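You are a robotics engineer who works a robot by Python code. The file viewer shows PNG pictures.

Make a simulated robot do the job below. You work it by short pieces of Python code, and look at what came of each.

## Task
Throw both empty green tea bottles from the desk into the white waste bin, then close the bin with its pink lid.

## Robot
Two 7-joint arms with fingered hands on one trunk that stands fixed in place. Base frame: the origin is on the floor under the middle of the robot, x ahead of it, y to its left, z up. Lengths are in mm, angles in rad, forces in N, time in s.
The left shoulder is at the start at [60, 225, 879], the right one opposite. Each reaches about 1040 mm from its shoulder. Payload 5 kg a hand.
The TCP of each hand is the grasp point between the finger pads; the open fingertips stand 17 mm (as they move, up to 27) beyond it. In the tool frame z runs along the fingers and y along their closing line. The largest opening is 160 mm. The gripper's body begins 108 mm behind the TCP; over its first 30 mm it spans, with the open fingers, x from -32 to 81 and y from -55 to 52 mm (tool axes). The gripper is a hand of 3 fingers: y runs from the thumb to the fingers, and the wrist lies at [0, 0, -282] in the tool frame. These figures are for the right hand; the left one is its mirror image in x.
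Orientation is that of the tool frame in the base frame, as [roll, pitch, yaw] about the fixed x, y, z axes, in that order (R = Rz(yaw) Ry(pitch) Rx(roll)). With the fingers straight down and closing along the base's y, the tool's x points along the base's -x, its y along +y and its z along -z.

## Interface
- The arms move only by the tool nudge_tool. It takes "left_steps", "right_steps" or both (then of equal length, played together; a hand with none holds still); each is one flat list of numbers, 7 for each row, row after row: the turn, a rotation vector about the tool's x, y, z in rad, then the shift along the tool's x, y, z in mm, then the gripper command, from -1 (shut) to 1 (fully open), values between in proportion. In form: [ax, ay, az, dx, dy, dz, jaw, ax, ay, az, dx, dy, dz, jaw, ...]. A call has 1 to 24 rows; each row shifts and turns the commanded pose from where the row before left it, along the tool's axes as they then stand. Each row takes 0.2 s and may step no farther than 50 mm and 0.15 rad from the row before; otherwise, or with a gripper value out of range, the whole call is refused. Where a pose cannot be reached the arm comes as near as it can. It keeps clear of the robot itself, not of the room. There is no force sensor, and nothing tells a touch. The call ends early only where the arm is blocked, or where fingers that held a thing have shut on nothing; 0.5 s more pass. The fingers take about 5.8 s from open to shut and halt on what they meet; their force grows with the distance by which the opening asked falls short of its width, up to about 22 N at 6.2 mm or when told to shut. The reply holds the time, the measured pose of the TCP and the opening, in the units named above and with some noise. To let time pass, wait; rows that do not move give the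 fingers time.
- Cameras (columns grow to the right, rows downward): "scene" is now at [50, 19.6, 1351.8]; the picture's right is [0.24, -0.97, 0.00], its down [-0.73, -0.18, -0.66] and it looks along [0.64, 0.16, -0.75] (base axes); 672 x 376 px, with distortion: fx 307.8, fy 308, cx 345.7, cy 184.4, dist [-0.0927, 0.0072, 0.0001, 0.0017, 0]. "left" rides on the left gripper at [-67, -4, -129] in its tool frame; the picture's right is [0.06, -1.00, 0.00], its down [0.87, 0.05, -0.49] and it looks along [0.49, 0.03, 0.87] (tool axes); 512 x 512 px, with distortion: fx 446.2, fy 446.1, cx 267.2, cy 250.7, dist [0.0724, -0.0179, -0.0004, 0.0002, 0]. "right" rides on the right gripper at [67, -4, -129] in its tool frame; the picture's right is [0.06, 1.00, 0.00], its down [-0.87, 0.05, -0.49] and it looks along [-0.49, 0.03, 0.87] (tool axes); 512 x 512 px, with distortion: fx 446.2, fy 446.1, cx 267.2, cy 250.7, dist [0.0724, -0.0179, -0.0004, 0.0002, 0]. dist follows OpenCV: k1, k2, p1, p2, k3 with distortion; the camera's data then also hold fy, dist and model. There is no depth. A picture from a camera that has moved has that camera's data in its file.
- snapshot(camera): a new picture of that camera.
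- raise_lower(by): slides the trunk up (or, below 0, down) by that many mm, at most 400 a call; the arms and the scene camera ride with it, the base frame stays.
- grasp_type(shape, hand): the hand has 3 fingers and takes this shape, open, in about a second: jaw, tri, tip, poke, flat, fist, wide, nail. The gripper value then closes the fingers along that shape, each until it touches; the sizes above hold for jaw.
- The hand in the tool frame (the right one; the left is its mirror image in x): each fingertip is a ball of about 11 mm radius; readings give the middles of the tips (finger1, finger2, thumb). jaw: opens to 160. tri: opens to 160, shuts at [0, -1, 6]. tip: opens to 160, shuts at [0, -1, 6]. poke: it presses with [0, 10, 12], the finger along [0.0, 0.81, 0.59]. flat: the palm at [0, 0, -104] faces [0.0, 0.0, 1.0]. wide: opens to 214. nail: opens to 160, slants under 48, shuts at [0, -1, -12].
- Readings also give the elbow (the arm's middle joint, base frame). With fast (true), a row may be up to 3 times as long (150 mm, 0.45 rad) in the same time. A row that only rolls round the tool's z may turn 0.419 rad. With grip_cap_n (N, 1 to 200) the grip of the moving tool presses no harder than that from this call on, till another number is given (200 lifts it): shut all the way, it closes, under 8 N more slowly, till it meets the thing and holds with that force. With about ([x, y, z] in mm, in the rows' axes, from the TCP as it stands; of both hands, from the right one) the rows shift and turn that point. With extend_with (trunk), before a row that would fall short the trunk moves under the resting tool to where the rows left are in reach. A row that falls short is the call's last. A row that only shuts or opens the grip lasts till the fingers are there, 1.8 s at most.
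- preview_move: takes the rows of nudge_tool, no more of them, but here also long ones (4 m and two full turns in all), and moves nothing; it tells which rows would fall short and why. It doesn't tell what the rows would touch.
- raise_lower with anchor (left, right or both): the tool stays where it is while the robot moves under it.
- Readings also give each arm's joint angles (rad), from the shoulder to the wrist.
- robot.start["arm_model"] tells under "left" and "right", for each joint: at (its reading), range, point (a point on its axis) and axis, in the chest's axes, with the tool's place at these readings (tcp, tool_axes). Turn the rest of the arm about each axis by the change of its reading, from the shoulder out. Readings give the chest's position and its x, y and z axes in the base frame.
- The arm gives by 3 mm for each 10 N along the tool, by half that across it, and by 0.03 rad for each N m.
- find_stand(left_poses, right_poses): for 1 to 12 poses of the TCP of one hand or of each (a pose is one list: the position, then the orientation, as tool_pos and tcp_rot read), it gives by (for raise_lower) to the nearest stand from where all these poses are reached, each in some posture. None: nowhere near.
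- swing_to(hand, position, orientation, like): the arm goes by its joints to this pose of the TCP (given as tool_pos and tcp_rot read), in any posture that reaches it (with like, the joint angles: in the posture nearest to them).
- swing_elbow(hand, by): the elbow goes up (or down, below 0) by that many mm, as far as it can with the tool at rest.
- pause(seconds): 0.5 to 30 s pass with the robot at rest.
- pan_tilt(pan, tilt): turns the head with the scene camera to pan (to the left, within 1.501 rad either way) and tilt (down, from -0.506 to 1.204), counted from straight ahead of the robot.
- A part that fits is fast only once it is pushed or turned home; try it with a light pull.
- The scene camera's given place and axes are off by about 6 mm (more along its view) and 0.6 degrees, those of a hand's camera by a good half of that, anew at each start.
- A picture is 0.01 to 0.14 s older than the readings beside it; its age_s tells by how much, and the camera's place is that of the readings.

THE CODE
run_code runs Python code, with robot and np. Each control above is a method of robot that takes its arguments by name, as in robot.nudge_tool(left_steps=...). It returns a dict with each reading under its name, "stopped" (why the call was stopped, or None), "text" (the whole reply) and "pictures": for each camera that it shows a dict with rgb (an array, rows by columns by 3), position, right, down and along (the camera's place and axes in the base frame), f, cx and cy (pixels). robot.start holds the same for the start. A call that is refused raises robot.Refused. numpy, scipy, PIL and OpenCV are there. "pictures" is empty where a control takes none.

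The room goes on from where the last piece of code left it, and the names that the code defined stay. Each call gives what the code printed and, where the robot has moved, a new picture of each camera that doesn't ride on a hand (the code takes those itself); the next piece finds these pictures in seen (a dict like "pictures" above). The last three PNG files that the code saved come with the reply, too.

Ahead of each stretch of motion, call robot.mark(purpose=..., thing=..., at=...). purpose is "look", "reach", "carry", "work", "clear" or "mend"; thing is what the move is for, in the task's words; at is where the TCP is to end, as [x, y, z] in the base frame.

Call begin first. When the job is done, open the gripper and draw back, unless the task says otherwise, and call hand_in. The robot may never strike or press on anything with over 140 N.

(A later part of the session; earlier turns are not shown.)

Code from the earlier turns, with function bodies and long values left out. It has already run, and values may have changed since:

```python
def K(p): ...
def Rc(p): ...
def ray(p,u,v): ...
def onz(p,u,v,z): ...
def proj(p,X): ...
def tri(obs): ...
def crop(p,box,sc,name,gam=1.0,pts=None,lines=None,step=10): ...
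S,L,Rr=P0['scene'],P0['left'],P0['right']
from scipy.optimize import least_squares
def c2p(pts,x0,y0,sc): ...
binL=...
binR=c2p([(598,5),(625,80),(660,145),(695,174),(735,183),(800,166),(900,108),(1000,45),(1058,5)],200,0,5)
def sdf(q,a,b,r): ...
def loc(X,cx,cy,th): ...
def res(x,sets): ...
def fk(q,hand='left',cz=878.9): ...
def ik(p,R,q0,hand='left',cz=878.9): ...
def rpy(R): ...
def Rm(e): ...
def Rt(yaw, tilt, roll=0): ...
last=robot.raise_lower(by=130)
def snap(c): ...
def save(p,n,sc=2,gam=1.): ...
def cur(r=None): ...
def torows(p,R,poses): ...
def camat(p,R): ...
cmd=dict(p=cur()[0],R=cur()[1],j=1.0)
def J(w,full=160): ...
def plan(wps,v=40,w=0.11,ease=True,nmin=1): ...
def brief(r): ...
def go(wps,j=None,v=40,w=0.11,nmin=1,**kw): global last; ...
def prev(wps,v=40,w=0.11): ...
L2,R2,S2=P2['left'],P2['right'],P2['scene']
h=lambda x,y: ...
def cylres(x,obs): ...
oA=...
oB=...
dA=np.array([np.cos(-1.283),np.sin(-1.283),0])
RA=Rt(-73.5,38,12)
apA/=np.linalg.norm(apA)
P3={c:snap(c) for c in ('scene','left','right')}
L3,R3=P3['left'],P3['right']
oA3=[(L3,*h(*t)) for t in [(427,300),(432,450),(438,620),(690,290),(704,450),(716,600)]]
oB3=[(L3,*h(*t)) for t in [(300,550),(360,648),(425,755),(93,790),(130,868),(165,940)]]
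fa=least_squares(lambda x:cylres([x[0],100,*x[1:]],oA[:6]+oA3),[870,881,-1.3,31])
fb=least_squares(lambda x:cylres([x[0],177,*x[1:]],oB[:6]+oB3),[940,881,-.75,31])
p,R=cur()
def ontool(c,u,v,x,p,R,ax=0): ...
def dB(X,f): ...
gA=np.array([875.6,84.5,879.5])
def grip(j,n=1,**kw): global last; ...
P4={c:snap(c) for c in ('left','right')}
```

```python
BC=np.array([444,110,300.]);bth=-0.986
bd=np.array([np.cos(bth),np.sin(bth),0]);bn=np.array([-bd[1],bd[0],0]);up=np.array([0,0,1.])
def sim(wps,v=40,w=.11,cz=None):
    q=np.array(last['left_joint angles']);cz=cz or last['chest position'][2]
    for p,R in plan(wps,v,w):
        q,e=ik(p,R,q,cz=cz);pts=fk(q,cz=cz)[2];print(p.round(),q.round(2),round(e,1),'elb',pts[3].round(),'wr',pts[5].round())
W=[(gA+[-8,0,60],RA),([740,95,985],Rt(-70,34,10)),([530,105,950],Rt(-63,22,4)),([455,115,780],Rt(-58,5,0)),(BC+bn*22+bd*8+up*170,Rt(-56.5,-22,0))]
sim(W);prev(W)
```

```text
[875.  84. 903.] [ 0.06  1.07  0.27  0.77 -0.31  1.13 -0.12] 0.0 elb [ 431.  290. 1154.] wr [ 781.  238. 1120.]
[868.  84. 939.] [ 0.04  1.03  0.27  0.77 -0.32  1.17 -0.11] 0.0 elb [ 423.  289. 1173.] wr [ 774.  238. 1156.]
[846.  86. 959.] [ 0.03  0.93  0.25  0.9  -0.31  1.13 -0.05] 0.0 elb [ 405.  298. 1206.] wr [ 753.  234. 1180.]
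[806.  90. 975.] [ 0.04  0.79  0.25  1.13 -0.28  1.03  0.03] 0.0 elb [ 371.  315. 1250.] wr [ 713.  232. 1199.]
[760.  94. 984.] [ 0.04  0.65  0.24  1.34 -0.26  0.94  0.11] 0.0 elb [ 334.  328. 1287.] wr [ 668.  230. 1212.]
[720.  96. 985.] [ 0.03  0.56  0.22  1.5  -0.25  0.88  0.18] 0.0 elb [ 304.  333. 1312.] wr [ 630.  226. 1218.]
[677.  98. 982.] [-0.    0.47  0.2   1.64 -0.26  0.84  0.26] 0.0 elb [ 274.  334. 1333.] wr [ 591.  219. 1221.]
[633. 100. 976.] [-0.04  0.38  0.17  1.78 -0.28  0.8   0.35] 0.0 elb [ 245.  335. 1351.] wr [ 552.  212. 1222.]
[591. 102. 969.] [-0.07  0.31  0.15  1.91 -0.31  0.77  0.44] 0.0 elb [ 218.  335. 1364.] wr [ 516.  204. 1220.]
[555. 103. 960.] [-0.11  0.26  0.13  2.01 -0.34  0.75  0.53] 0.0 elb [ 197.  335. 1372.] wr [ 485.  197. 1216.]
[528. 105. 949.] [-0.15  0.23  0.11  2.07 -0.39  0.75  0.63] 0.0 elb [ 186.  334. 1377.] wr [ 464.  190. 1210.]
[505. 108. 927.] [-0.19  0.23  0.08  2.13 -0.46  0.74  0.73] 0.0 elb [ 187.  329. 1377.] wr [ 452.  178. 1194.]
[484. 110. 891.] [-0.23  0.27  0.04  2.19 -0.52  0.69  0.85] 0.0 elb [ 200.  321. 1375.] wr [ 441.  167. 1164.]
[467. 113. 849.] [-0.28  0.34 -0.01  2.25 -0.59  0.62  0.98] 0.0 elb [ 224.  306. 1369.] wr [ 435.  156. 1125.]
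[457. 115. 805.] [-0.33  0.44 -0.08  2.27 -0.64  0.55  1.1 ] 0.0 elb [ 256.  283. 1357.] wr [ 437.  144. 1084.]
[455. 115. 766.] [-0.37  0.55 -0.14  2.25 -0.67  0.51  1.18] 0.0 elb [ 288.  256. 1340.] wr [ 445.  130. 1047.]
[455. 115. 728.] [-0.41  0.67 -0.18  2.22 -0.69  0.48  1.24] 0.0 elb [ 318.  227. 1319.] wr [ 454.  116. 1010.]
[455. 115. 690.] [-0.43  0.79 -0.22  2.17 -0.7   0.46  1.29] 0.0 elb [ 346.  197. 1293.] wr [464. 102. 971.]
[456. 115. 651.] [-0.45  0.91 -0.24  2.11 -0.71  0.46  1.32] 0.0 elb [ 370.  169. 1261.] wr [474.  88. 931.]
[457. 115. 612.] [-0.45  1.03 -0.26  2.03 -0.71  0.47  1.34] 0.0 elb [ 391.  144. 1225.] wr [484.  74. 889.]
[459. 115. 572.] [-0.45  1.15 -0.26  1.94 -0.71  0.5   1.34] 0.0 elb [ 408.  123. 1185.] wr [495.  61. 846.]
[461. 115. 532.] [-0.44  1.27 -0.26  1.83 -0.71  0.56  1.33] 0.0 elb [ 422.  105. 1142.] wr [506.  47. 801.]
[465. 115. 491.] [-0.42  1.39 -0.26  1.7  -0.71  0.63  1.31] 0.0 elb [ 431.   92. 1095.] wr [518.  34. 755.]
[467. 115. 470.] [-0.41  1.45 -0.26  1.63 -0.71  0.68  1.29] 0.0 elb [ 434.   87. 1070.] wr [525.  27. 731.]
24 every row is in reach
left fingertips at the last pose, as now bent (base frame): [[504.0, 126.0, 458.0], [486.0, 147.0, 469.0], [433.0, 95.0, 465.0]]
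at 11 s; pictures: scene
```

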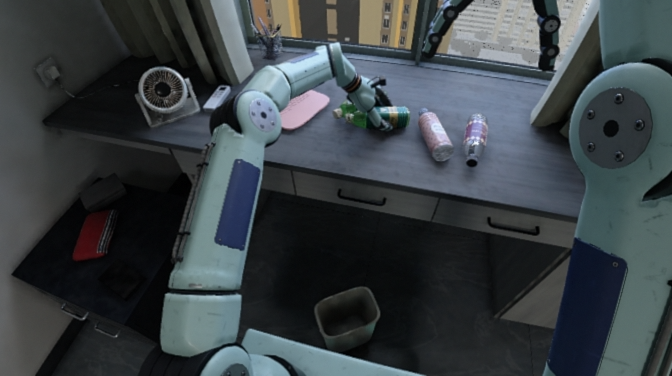

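```python
W=[(gA+[-8,0,60],RA),([740,95,975],Rt(-70,34,10)),([520,105,945],Rt(-63,22,4)),([445,115,780],Rt(-58,8,0)),(BC+bn*14+bd*4+up*170,Rt(-56.5,-12,0))]
robot.mark(purpose='carry',thing='near green tea bottle',at=(BC+bn*22+bd*8+up*25).round().tolist())
go(W,v=42)
P5={c:snap(c) for c in ('scene','left','right')}
save(P5['left'],'left.png',gam=.7);crop(P5['scene'],(270,200,430,370),6,'a.png',step=20,gam=.6)
```

```text
{'stopped': None, 'time_s': 15.7, 'left_tool_pos': [456.7, 113.1, 468.0], 'left_tcp_rot': [-3.138, -0.213, 2.151], 'left_grip_width': 51.1, 'left_shape': 'jaw', 'left_fingertips': [[-15.3, 37.5, 6.2], [14.6, 33.1, 6.3], [0.6, -39.2, 5.2]], 'left_joint angles': [-0.4, 1.388, -0.288, 1.806, -0.716, 0.346, 1.452], 'left_elbow': [436.1, 101.9, 1091.9], 'chest position': [-0.9, -0.1, 1008.3]}
["left joints allow a turn about the tool's z of: [4.712, -3.316]"]
rows 23 err [-1.2 -1.3 -2. ] [ 0.001  0.005 -0.004]
at 16 s; pictures: scene, left.png, a.png
```

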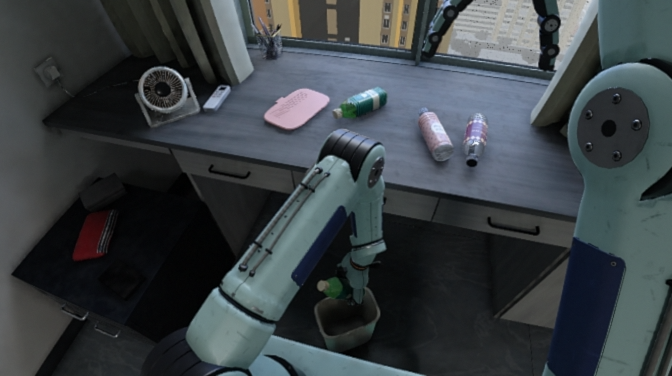

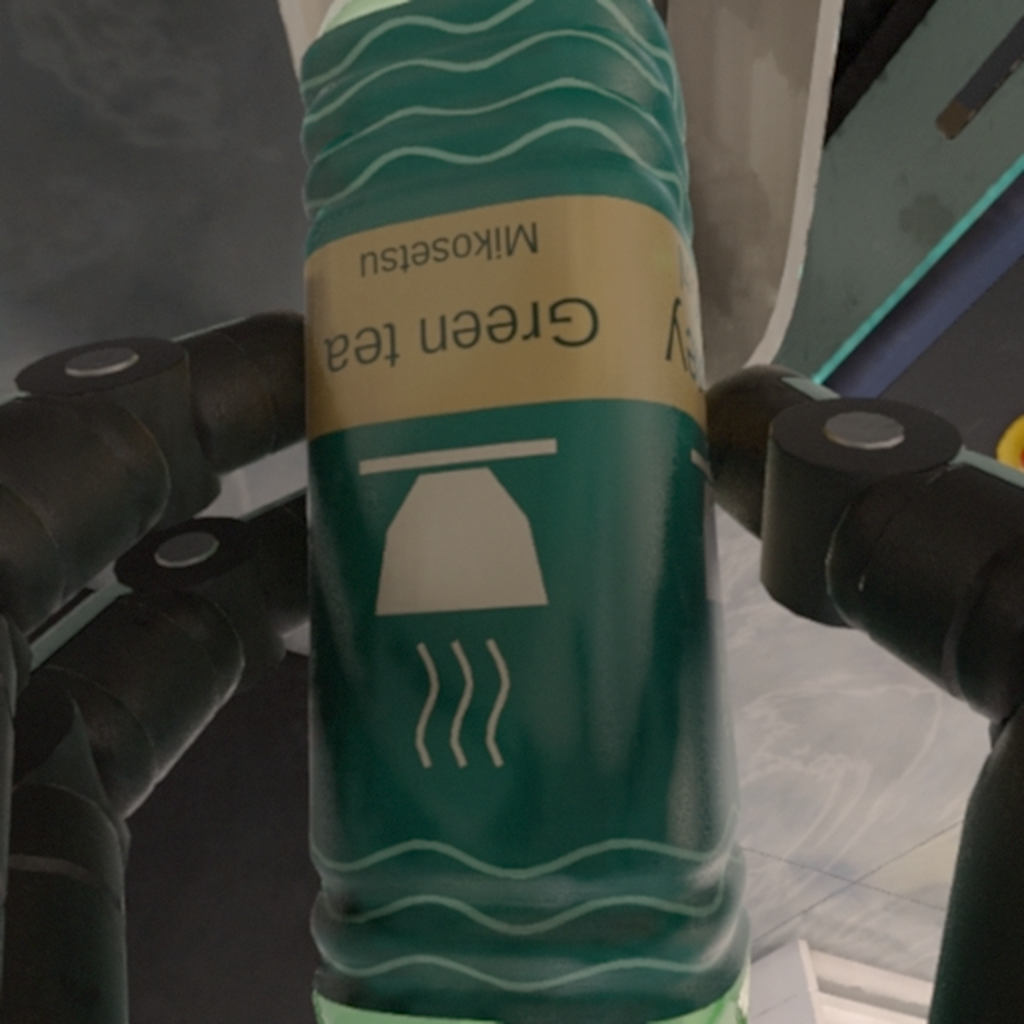

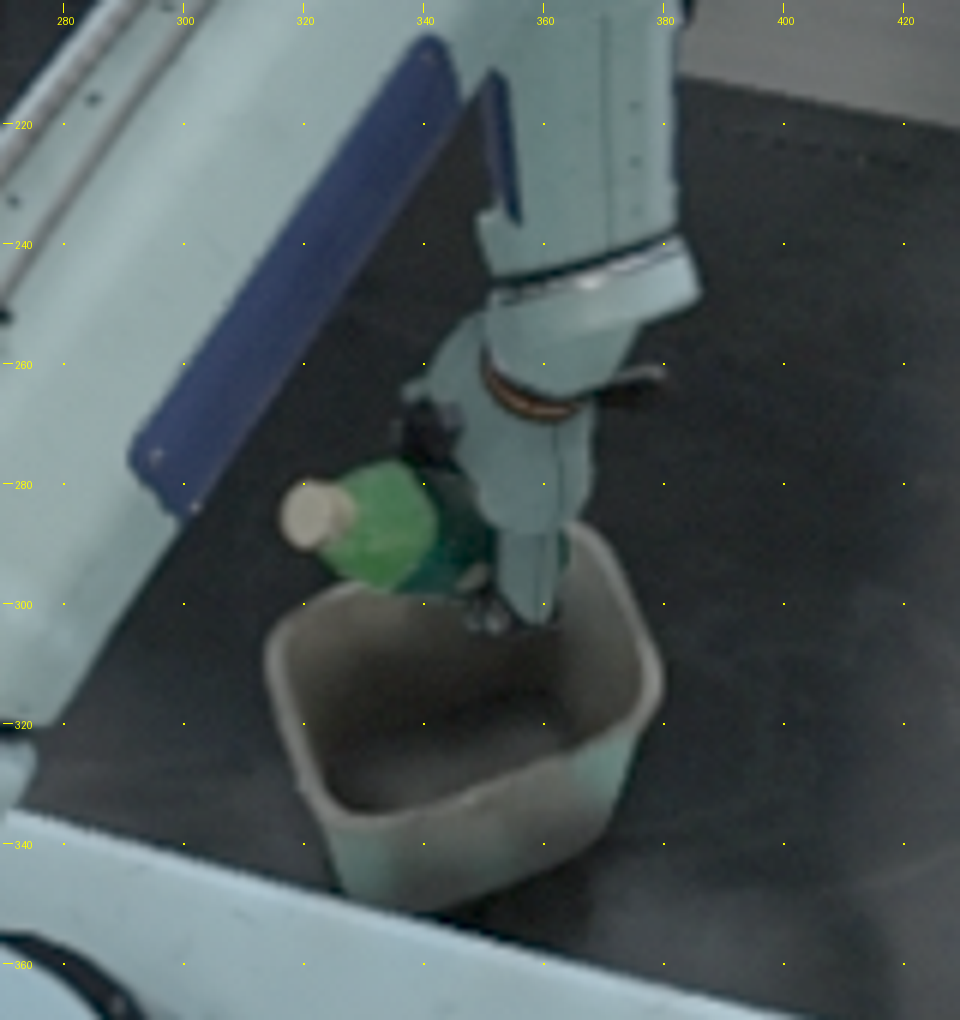

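```python
L5=P5['left']
binL5=[h(*t) for t in [(277,3),(288,45),(299,82),(843,3),(833,90),(820,180),(806,265),(794,315),(773,360)]]
for z in (280,290,300,310):
    print(z,loc(np.array([onz(L5,u,v,z) for u,v in binL5]),444,110,bth).round().tolist())
f=least_squares(res,[444,110,300,-1,120,78,45],args=([(L,binL),(Rr,binR),(L5,binL5*3)],));print(f.x.round(3),f.fun.round(1))
```

```text
280 [[33.0, 83.0], [22.0, 82.0], [12.0, 82.0], [21.0, -84.0], [-3.0, -85.0], [-31.0, -86.0], [-62.0, -85.0], [-82.0, -84.0], [-101.0, -78.0]]
290 [[35.0, 80.0], [24.0, 80.0], [14.0, 79.0], [24.0, -81.0], [1.0, -82.0], [-27.0, -83.0], [-56.0, -82.0], [-76.0, -81.0], [-95.0, -75.0]]
300 [[37.0, 77.0], [27.0, 77.0], [17.0, 77.0], [26.0, -78.0], [4.0, -79.0], [-22.0, -79.0], [-51.0, -79.0], [-70.0, -78.0], [-88.0, -73.0]]
310 [[39.0, 75.0], [29.0, 75.0], [20.0, 74.0], [29.0, -75.0], [7.0, -76.0], [-18.0, -76.0], [-46.0, -76.0], [-64.0, -75.0], [-81.0, -70.0]]
[444.626 107.506 296.844  -0.982 118.766  78.457  50.448] [ 2.7  2.   1.   1.1  2.   1.3 -0.8  0.2 -1.6 -0.5 -0.3 -1.5  0.8 -2.
 -3.2 -0.3  2.3  3.6  2.7 -3.2 -1.3 -1.4 -1.  -1.8 -2.8 -1.5 -1.4 -2.4
  0.6  0.3 -0.3 -0.4  0.7  1.   0.7 -0.4  0.2  0.6  0.3 -0.3 -0.4  0.7
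  1.   0.7 -0.4  0.2  0.6  0.3 -0.3 -0.4  0.7  1.   0.7 -0.4  0.2]
at 16 s; pictures: none, as the robot has not moved
```

```python
pd=BC+bn*18+bd*6+up*35;Rd=Rt(-56.5,-30,0)
prev([(pd,Rd)])
robot.mark(purpose='carry',thing='near green tea bottle',at=pd.round().tolist())
go([(pd,Rd)],v=30)
if not last['stopped'] and np.linalg.norm(cur()[0]-pd)<8:
    robot.mark(purpose='clear',thing='near green tea bottle',at=pd.round().tolist())
    grip(J(86))
P6={c:snap(c) for c in ('scene','left','right')}
save(P6['left'],'left.png',gam=.7);crop(P6['scene'],(270,200,430,370),6,'a.png',step=20,gam=.6);save(P6['right'],'right.png')
```

```text
5 every row is in reach
left fingertips at the last pose, as now bent (base frame): [[499.0, 127.0, 322.0], [481.0, 146.0, 337.0], [429.0, 95.0, 330.0]]
{'stopped': None, 'time_s': 17.3, 'left_tool_pos': [464.5, 115.4, 333.3], 'left_tcp_rot': [3.139, -0.518, 2.158], 'left_grip_width': 51.1, 'left_shape': 'jaw', 'left_fingertips': [[-15.3, 37.5, 6.2], [14.6, 33.1, 6.3], [0.6, -39.2, 5.2]], 'left_joint angles': [-0.326, 1.862, -0.278, 1.105, -0.719, 0.942, 1.159], 'left_elbow': [418.6, 70.3, 901.9], 'chest position': [-0.9, 0.1, 1008.3]}
["left joints allow a turn about the tool's z of: [4.189, -2.443]"]
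rows 6 err [ 2.2  0.5 -1.7] [-0.003 -0.005  0.001]
{'stopped': None, 'time_s': 18.9, 'left_tool_pos': [464.1, 114.4, 333.7], 'left_tcp_rot': [3.14, -0.522, 2.156], 'left_grip_width': 85.6, 'left_shape': 'jaw', 'left_fingertips': [[-14.9, 53.0, 5.8], [15.6, 52.9, 7.4], [0.3, -54.8, 4.8]], 'left_joint angles': [-0.328, 1.864, -0.278, 1.103, -0.719, 0.948, 1.155], 'left_elbow': [416.0, 67.1, 902.1], 'chest position': [-0.9, 0.1, 1008.3]}
["left joints allow a turn about the tool's z of: [4.189, -2.443]"]
at 19 s; pictures: scene, left.png, a.png, right.png
```

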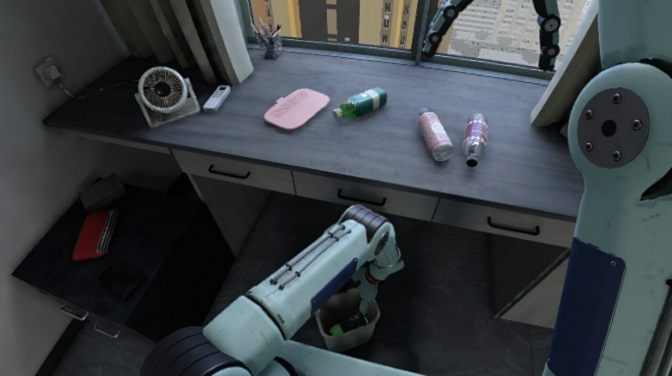

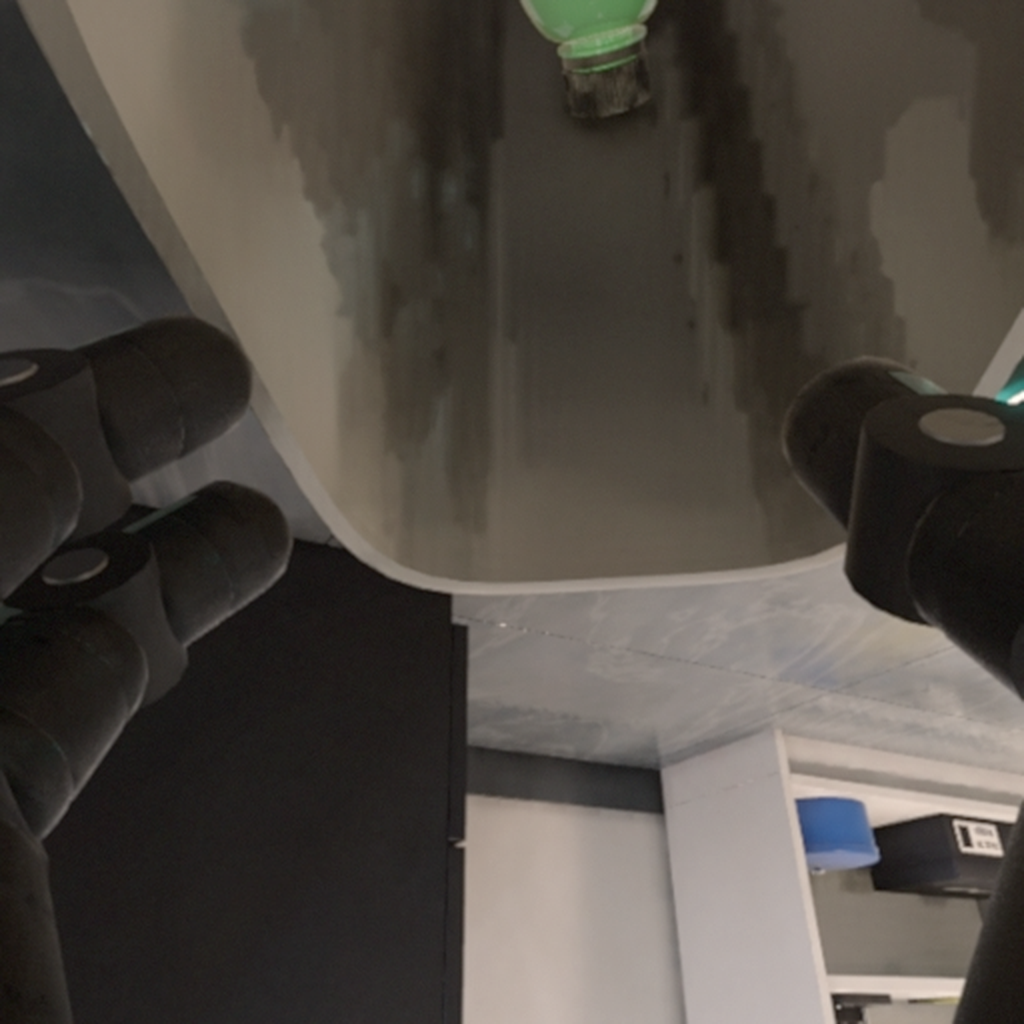

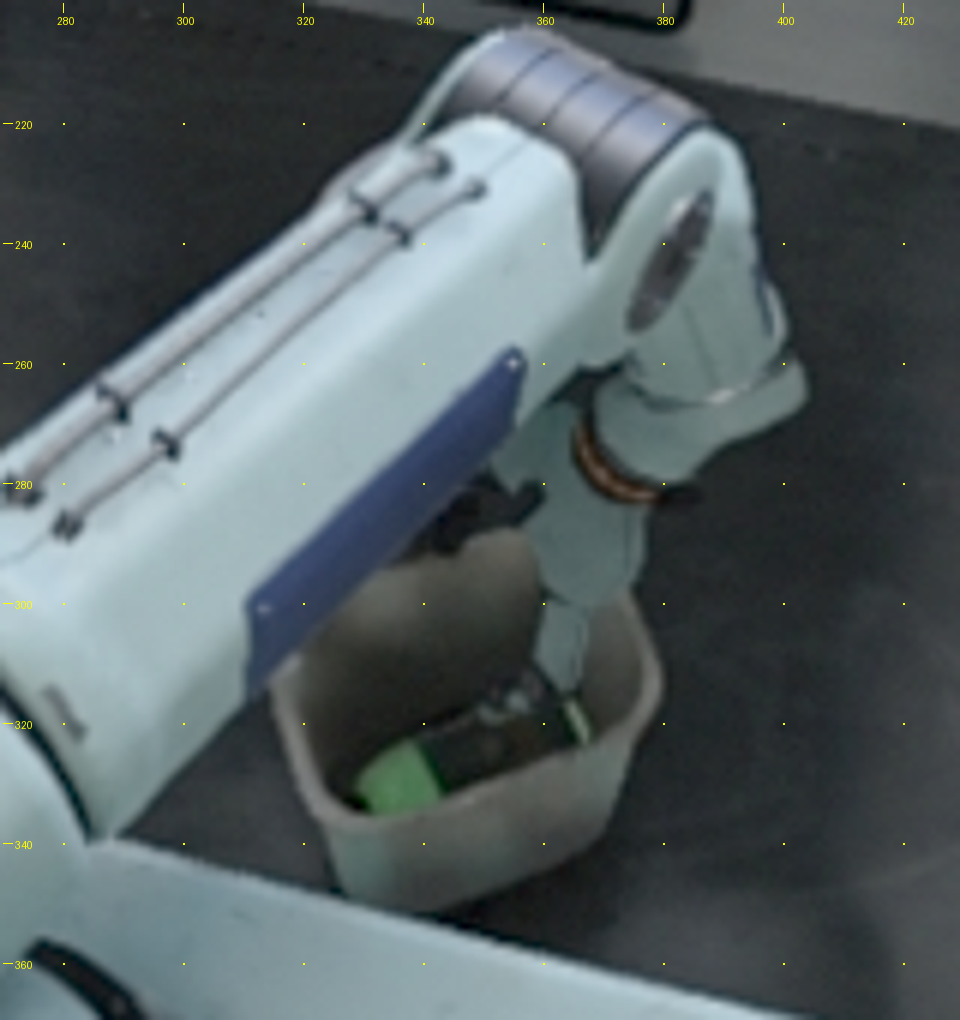

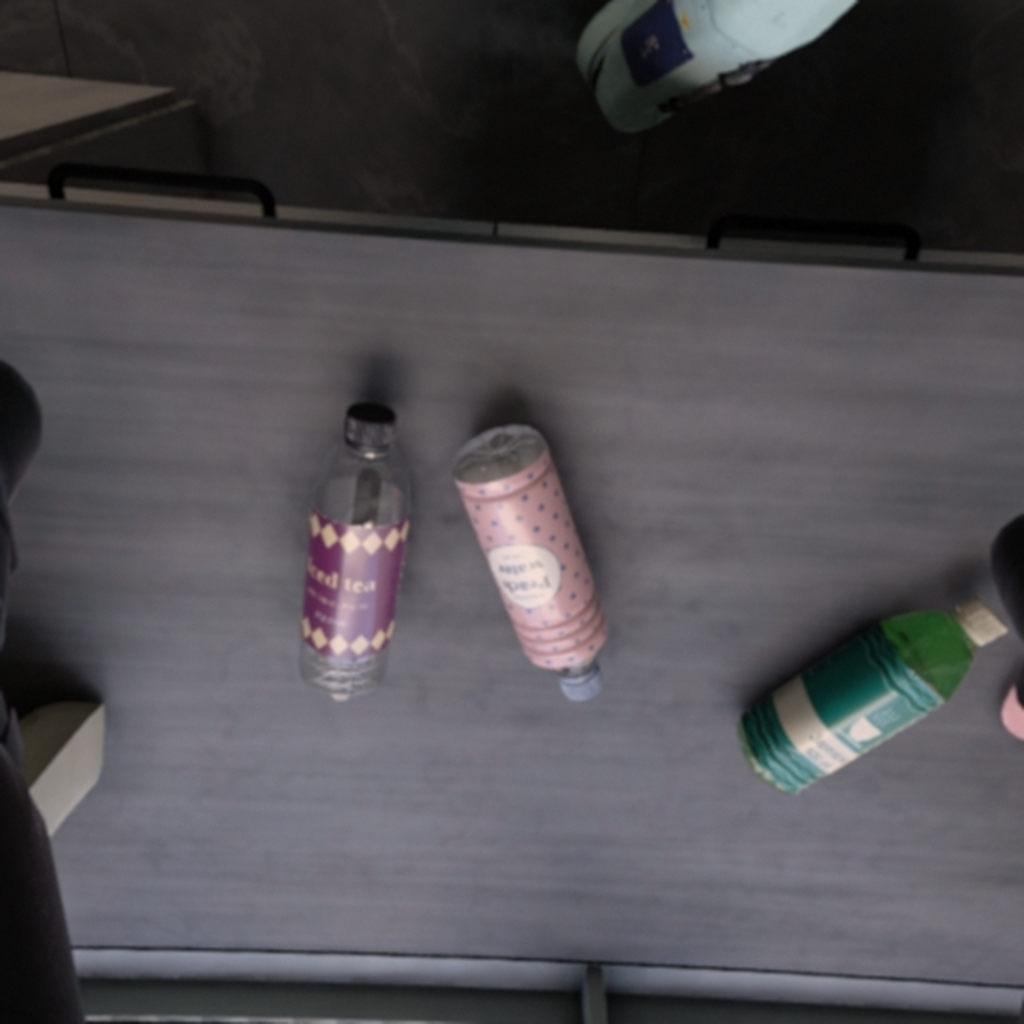

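```python
dBv=np.array([np.cos(-.72),np.sin(-.72),0]);gB=np.array([938.5,176,879.5]);RB=Rt(-41.3,47,4)
robot.mark(purpose='reach',thing='far green tea bottle',at=gB.tolist())
go([([447,115,520],Rt(-54,16,0))],v=40,w=.125)
P7={c:snap(c) for c in ('scene','left')}
save(P7['left'],'left.png',gam=.7)
```

```text
{'stopped': None, 'time_s': 21.0, 'left_tool_pos': [447.3, 116.8, 520.1], 'left_tcp_rot': [3.138, 0.281, 2.198], 'left_grip_width': 85.7, 'left_shape': 'jaw', 'left_fingertips': [[-14.9, 53.0, 5.8], [15.6, 52.9, 7.4], [0.3, -54.8, 4.8]], 'left_joint angles': [-0.408, 1.26, -0.497, 2.222, -0.487, -0.614, 1.627], 'left_elbow': [428.0, 123.1, 1136.9], 'chest position': [-1.0, -0.1, 1008.2]}
["left joints allow a turn about the tool's z of: [5.934, -3.665]"]
rows 8 err [0.3 1.8 0.1] [ 0.001 -0.004 -0.   ]
at 21 s; pictures: scene, left.png
```

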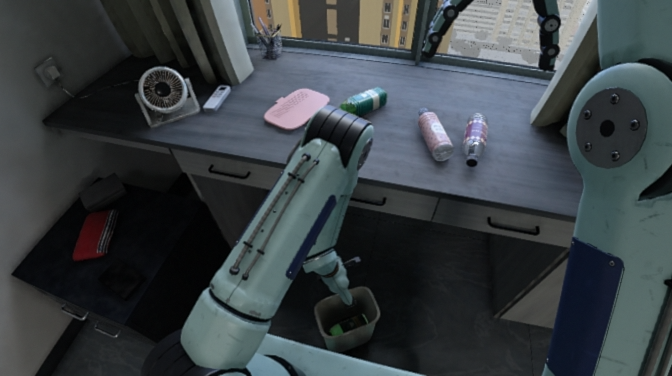

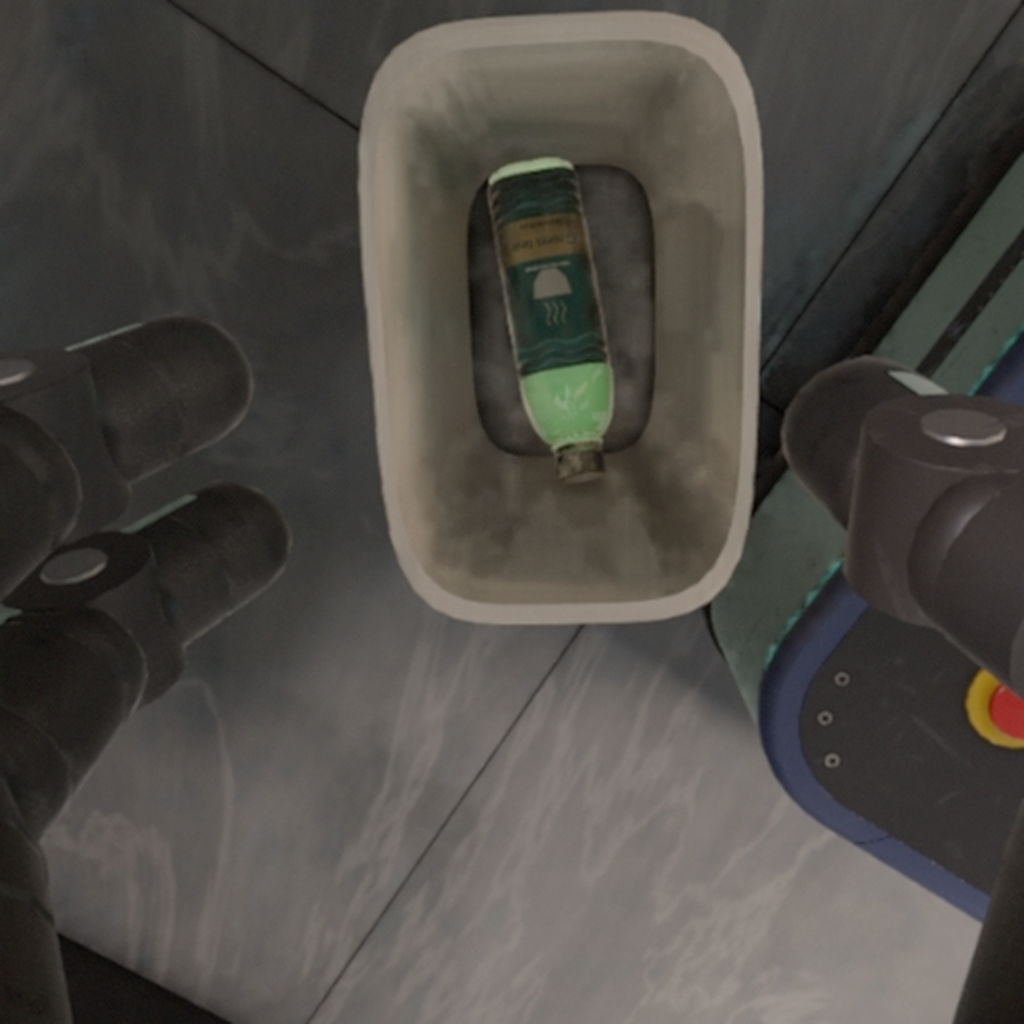

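```python
apB=-RB[:,2]*0.6+np.array([0,0,.4]);apB/=np.linalg.norm(apB)
W=[([455,135,800],Rt(-50,26,0)),([540,165,950],Rt(-47,34,1)),([740,195,985],Rt(-43,43,3)),(gB+apB*70,RB)]
prev(W,v=44)
go(W,v=44)
P8={c:snap(c) for c in ('scene','left','right')}
save(P8['left'],'left.png')
```

```text
21 every row is in reach
left fingertips at the last pose, as now bent (base frame): [[958.0, 226.0, 951.0], [944.0, 240.0, 928.0], [879.0, 153.0, 933.0]]
{'stopped': None, 'time_s': 26.5, 'left_tool_pos': [911.3, 196.4, 940.2], 'left_tcp_rot': [3.042, 0.814, 2.345], 'left_grip_width': 85.7, 'left_shape': 'jaw', 'left_fingertips': [[-14.9, 53.0, 5.8], [15.6, 52.9, 7.4], [0.3, -54.8, 4.8]], 'left_joint angles': [0.215, 0.929, 0.326, 0.958, -0.225, 0.778, 0.415], 'left_elbow': [398.1, 353.5, 1187.0], 'chest position': [-1.0, 0.1, 1008.6]}
["left joints allow a turn about the tool's z of: [3.84, -3.142]"]
rows 21 err [-0.7 -0.  -0.8] [ 0.001  0.004 -0.003]
at 27 s; pictures: scene, left.png
```

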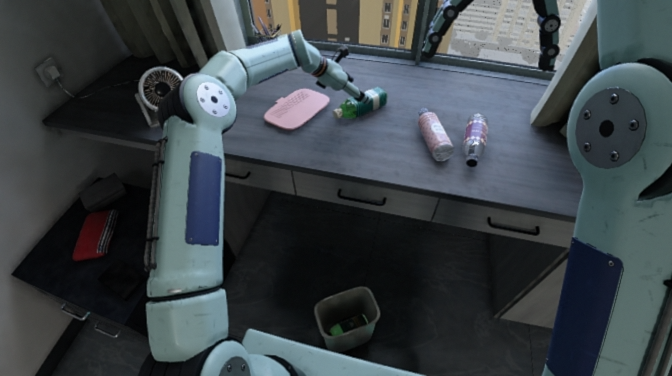

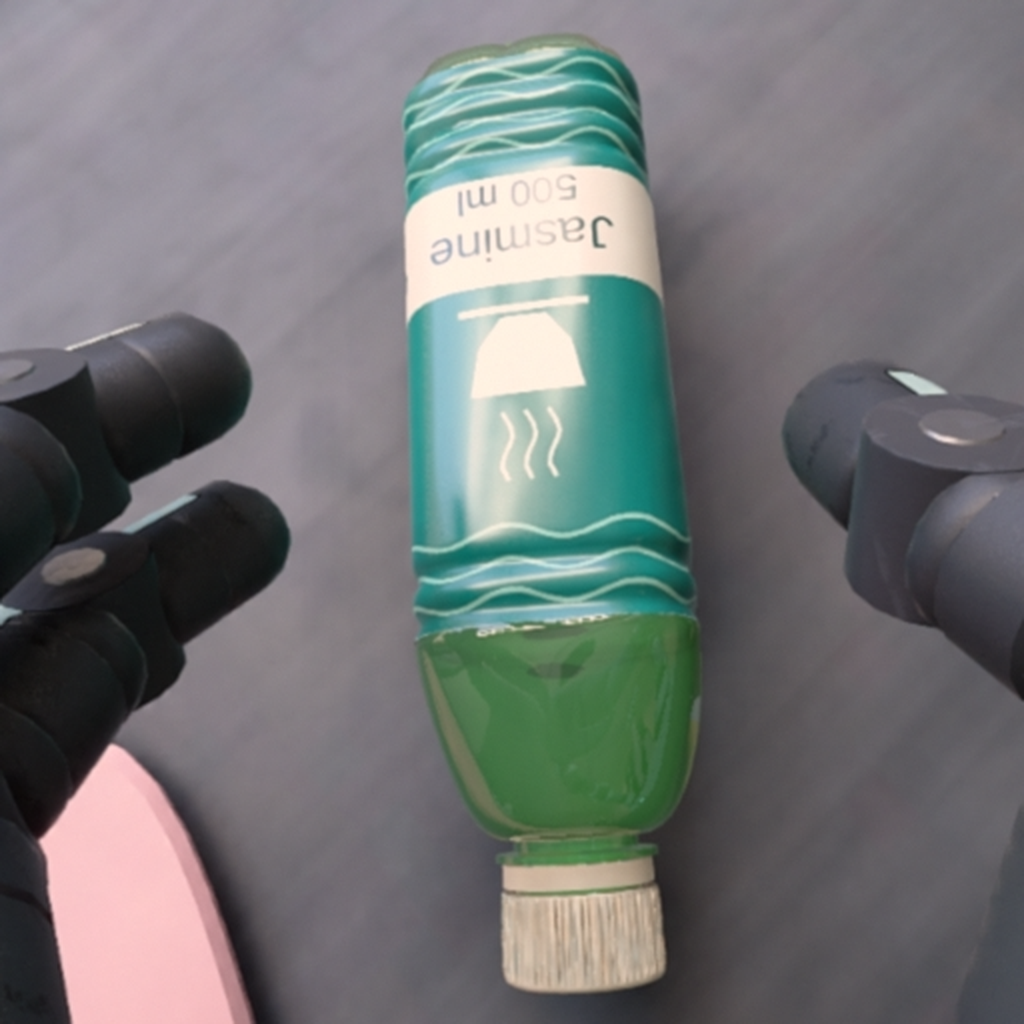

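```python
L8=P8['left']
mids=[(onz(L8,*h(*a),878.5)+onz(L8,*h(*b),878.5))/2 for a,b in [((406,230),(655,210)),((412,530),(688,520)),((501,930),(664,925))]]
nB=np.array([-dBv[1],dBv[0],0])
offs=[(m-gB)@nB for m in mids];print(np.round(mids,1),np.round(offs,1))
if max(np.abs(offs))<7:
    gB=gB+nB*np.mean(offs[:2]);gB[2]=880.5
    robot.mark(purpose='reach',thing='far green tea bottle',at=gB.round().tolist())
    go([(gB,RB)],v=20)
    grip(-1,1,grip_cap_n=10)
P9={c:snap(c) for c in ('left','right')}
save(P9['left'],'left.png');crop(P9['right'],(312,240,512,440),5,'right.png',step=20)
```

```text
[[981.8 139.7 878.5]
 [919.9 193.1 878.5]
 [855.1 246.6 878.5]] [ 1.3  0.6 -1.9]
{'stopped': None, 'time_s': 27.9, 'left_tool_pos': [939.9, 175.2, 880.0], 'left_tcp_rot': [3.04, 0.817, 2.344], 'left_grip_width': 85.7, 'left_shape': 'jaw', 'left_fingertips': [[-14.9, 53.0, 5.8], [15.6, 52.9, 7.4], [0.3, -54.8, 4.8]], 'left_joint angles': [0.19, 1.084, 0.316, 0.824, -0.223, 0.752, 0.398], 'left_elbow': [428.9, 335.1, 1138.2], 'chest position': [-0.9, 0.2, 1008.6]}
["left joints allow a turn about the tool's z of: [3.665, -3.142]"]
rows 5 err [ 0.8 -1.5 -0.5] [ 0.     0.001 -0.003]
{'stopped': None, 'time_s': 30.1, 'left_tool_pos': [939.7, 175.4, 879.8], 'left_tcp_rot': [3.042, 0.816, 2.344], 'left_grip_width': 51.8, 'left_shape': 'jaw', 'left_fingertips': [[-14.5, 37.0, 6.1], [15.0, 34.3, 5.6], [0.6, -36.8, 4.6]], 'left_joint angles': [0.19, 1.082, 0.316, 0.827, -0.222, 0.75, 0.398], 'left_elbow': [428.9, 335.1, 1138.2], 'chest position': [-0.8, 0.2, 1008.6]}
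["left joints allow a turn about the tool's z of: [3.665, -3.142]"]
at 30 s; pictures: scene, left.png, right.png
```

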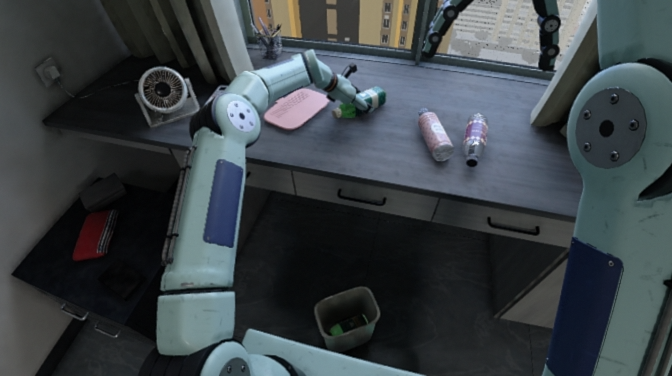

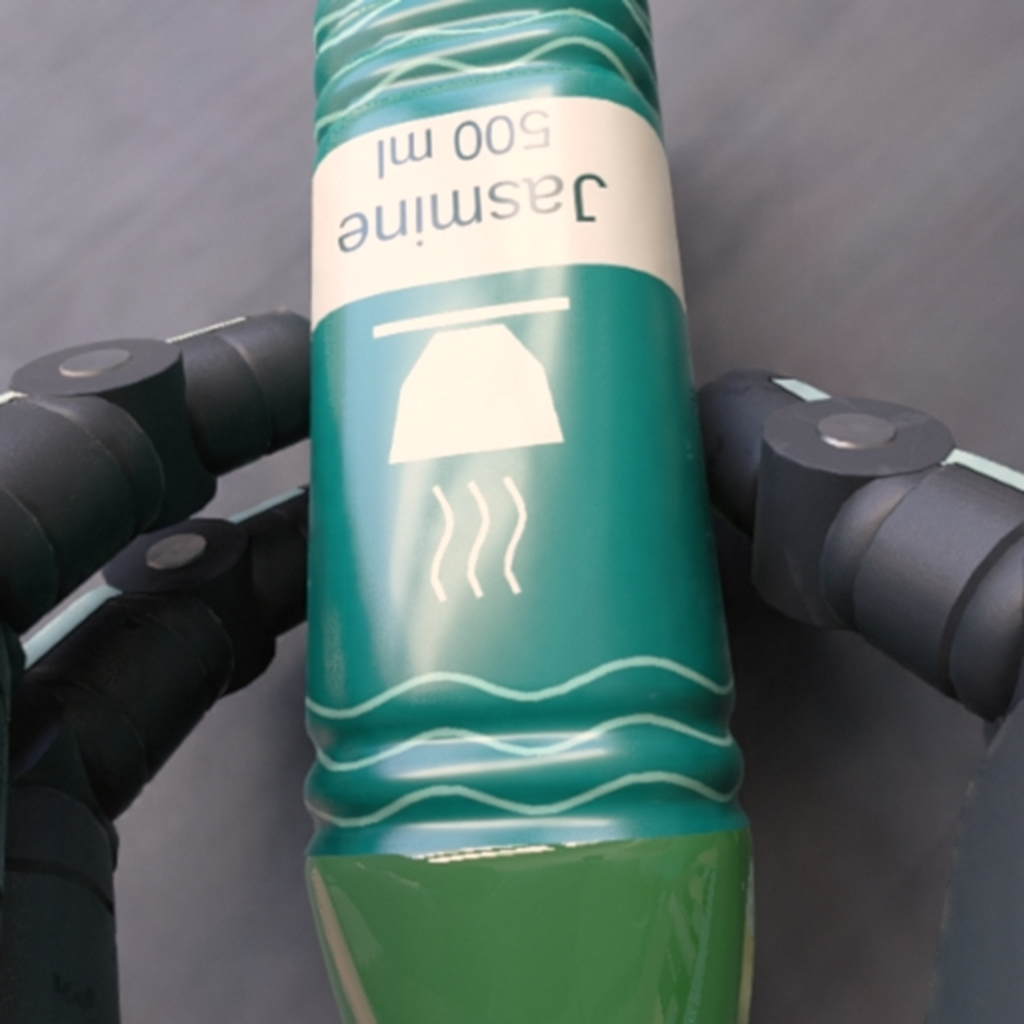

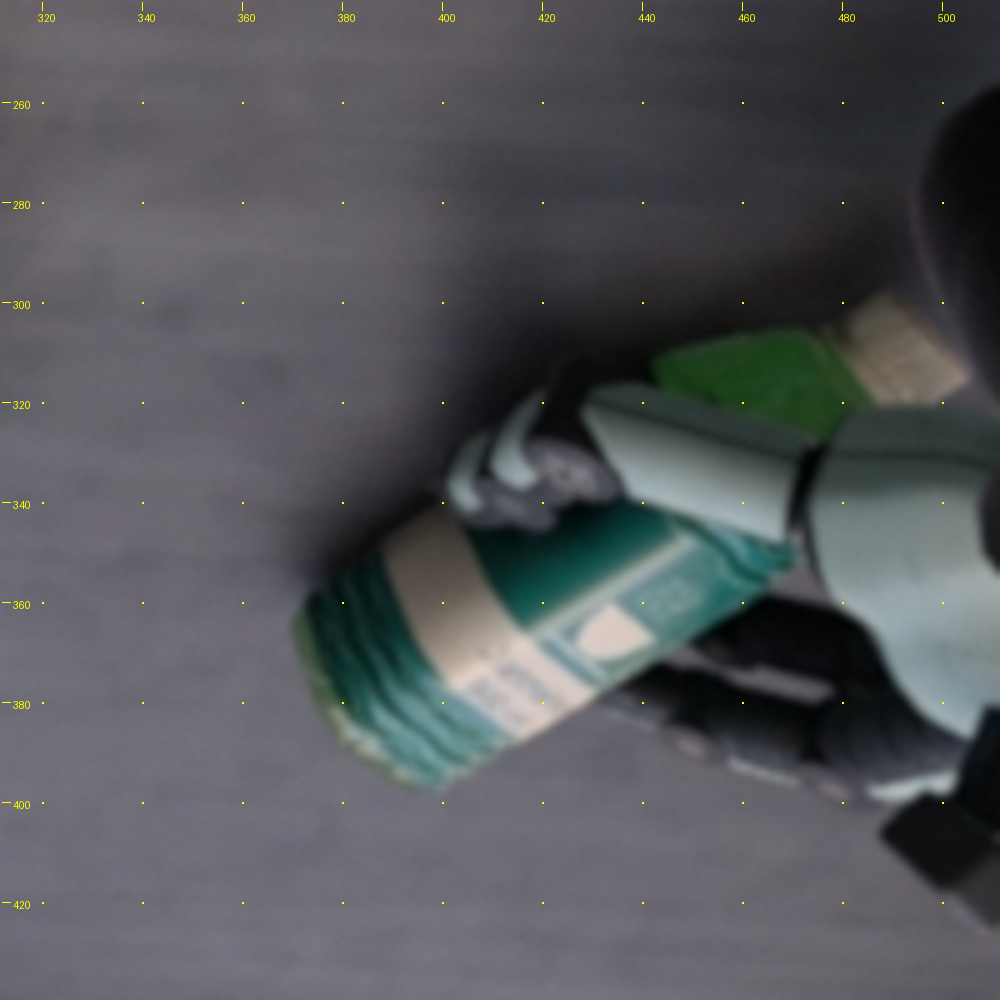

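```python
pd=BC-bn*4+bd*2+up*28;Rd=Rt(-56.5,-9,0)
W=[(gB+[-14,4,50],RB),([740,160,970],Rt(-45,40,3)),([520,130,945],Rt(-50,28,1)),([442,115,780],Rt(-55,14,0)),(pd+up*150,Rt(-56.5,-5,0)),(pd,Rd)]
prev(W,v=42)
robot.mark(purpose='carry',thing='far green tea bottle',at=pd.round().tolist())
go(W[:-1],v=42)
P10={c:snap(c) for c in ('scene','left')}
save(P10['left'],'left.png',gam=.7)
```

```text
28 every row is in reach
left fingertips at the last pose, as now bent (base frame): [[480.0, 115.0, 319.0], [461.0, 138.0, 323.0], [410.0, 86.0, 323.0]]
{'stopped': None, 'time_s': 36.2, 'left_tool_pos': [441.9, 105.7, 478.1], 'left_tcp_rot': [-3.137, -0.092, 2.156], 'left_grip_width': 51.3, 'left_shape': 'jaw', 'left_fingertips': [[-14.5, 37.0, 6.1], [15.0, 34.3, 5.6], [0.6, -36.8, 4.6]], 'left_joint angles': [-0.452, 1.356, -0.353, 1.95, -0.613, 0.072, 1.51], 'left_elbow': [423.8, 89.6, 1109.4], 'chest position': [-0.2, -0.6, 1008.4]}
["left joints allow a turn about the tool's z of: [5.236, -3.491]"]
rows 25 err [ 0.1 -0.4  0.1] [0.001 0.006 0.001]
at 36 s; pictures: scene, left.png
```

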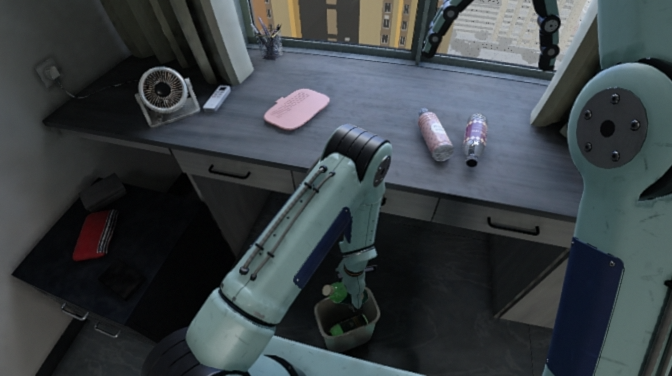

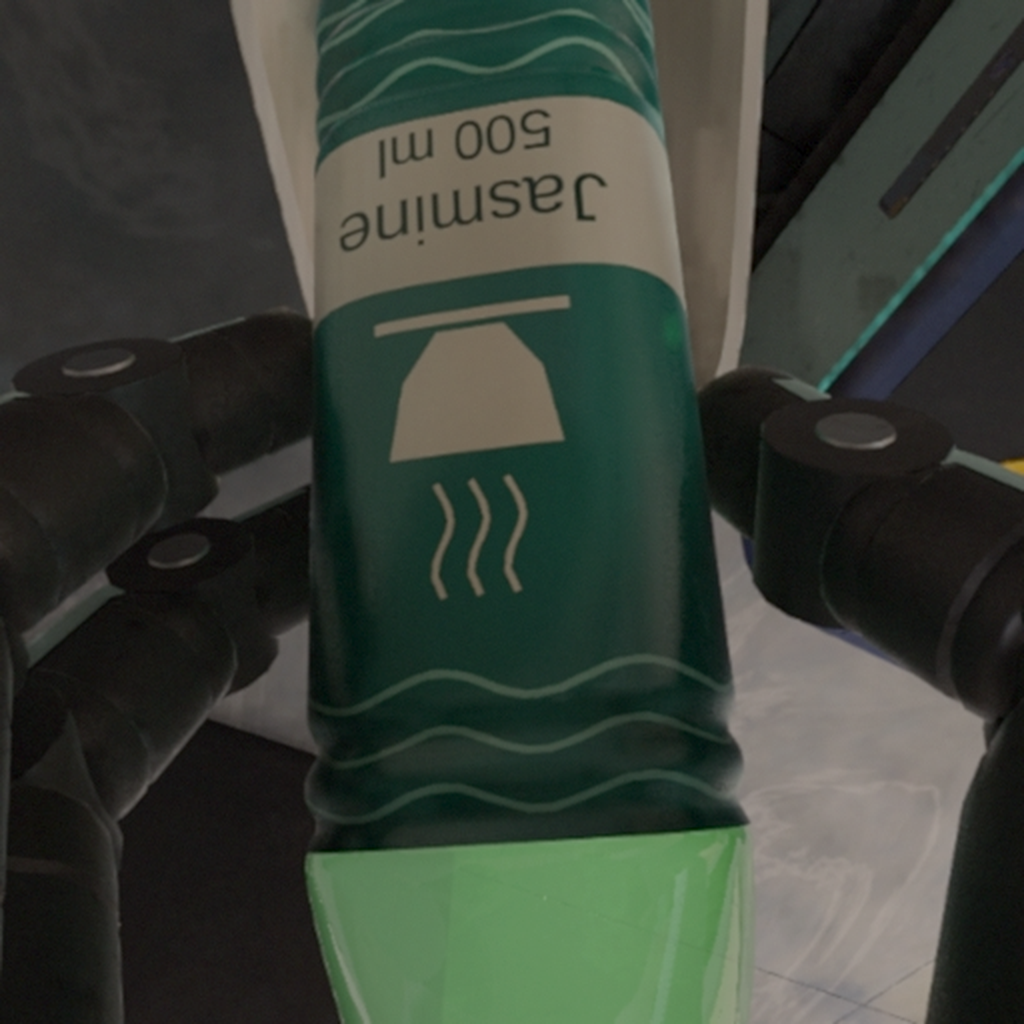

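```python
go([(pd,Rd)],v=35)
if not last['stopped'] and np.linalg.norm(cur()[0]-pd)<8:
    robot.mark(purpose='clear',thing='far green tea bottle',at=pd.round().tolist())
    grip(J(86))
P11={c:snap(c) for c in ('scene','left')}
save(P11['left'],'left.png',gam=.7);crop(P11['scene'],(270,200,430,370),6,'a.png',step=20,gam=.6)
crop(L8,(0,350,160,512),6,'b.png',step=20,gam=.7)
```

```text
{'stopped': None, 'time_s': 37.7, 'left_tool_pos': [441.2, 105.7, 326.5], 'left_tcp_rot': [-3.139, -0.153, 2.155], 'left_grip_width': 51.3, 'left_shape': 'jaw', 'left_fingertips': [[-14.5, 37.0, 6.1], [15.0, 34.3, 5.6], [0.6, -36.8, 4.6]], 'left_joint angles': [-0.347, 1.724, -0.344, 1.553, -0.572, 0.157, 1.457], 'left_elbow': [434.0, 76.0, 958.3], 'chest position': [-0.2, -0.6, 1008.5]}
["left joints allow a turn about the tool's z of: [4.887, -3.316]"]
rows 6 err [-0.6 -0.4 -1.5] [-0.005 -0.    -0.   ]
{'stopped': None, 'time_s': 39.3, 'left_tool_pos': [441.0, 105.9, 326.5], 'left_tcp_rot': [-3.141, -0.153, 2.155], 'left_grip_width': 85.5, 'left_shape': 'jaw', 'left_fingertips': [[-15.2, 52.6, 6.1], [14.8, 52.8, 5.8], [-0.3, -55.1, 5.7]], 'left_joint angles': [-0.349, 1.726, -0.347, 1.557, -0.571, 0.152, 1.459], 'left_elbow': [430.3, 77.7, 961.0], 'chest position': [-0.2, -0.5, 1008.4]}
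["left joints allow a turn about the tool's z of: [4.887, -3.316]"]
at 39 s; pictures: scene, left.png, a.png, b.png
```

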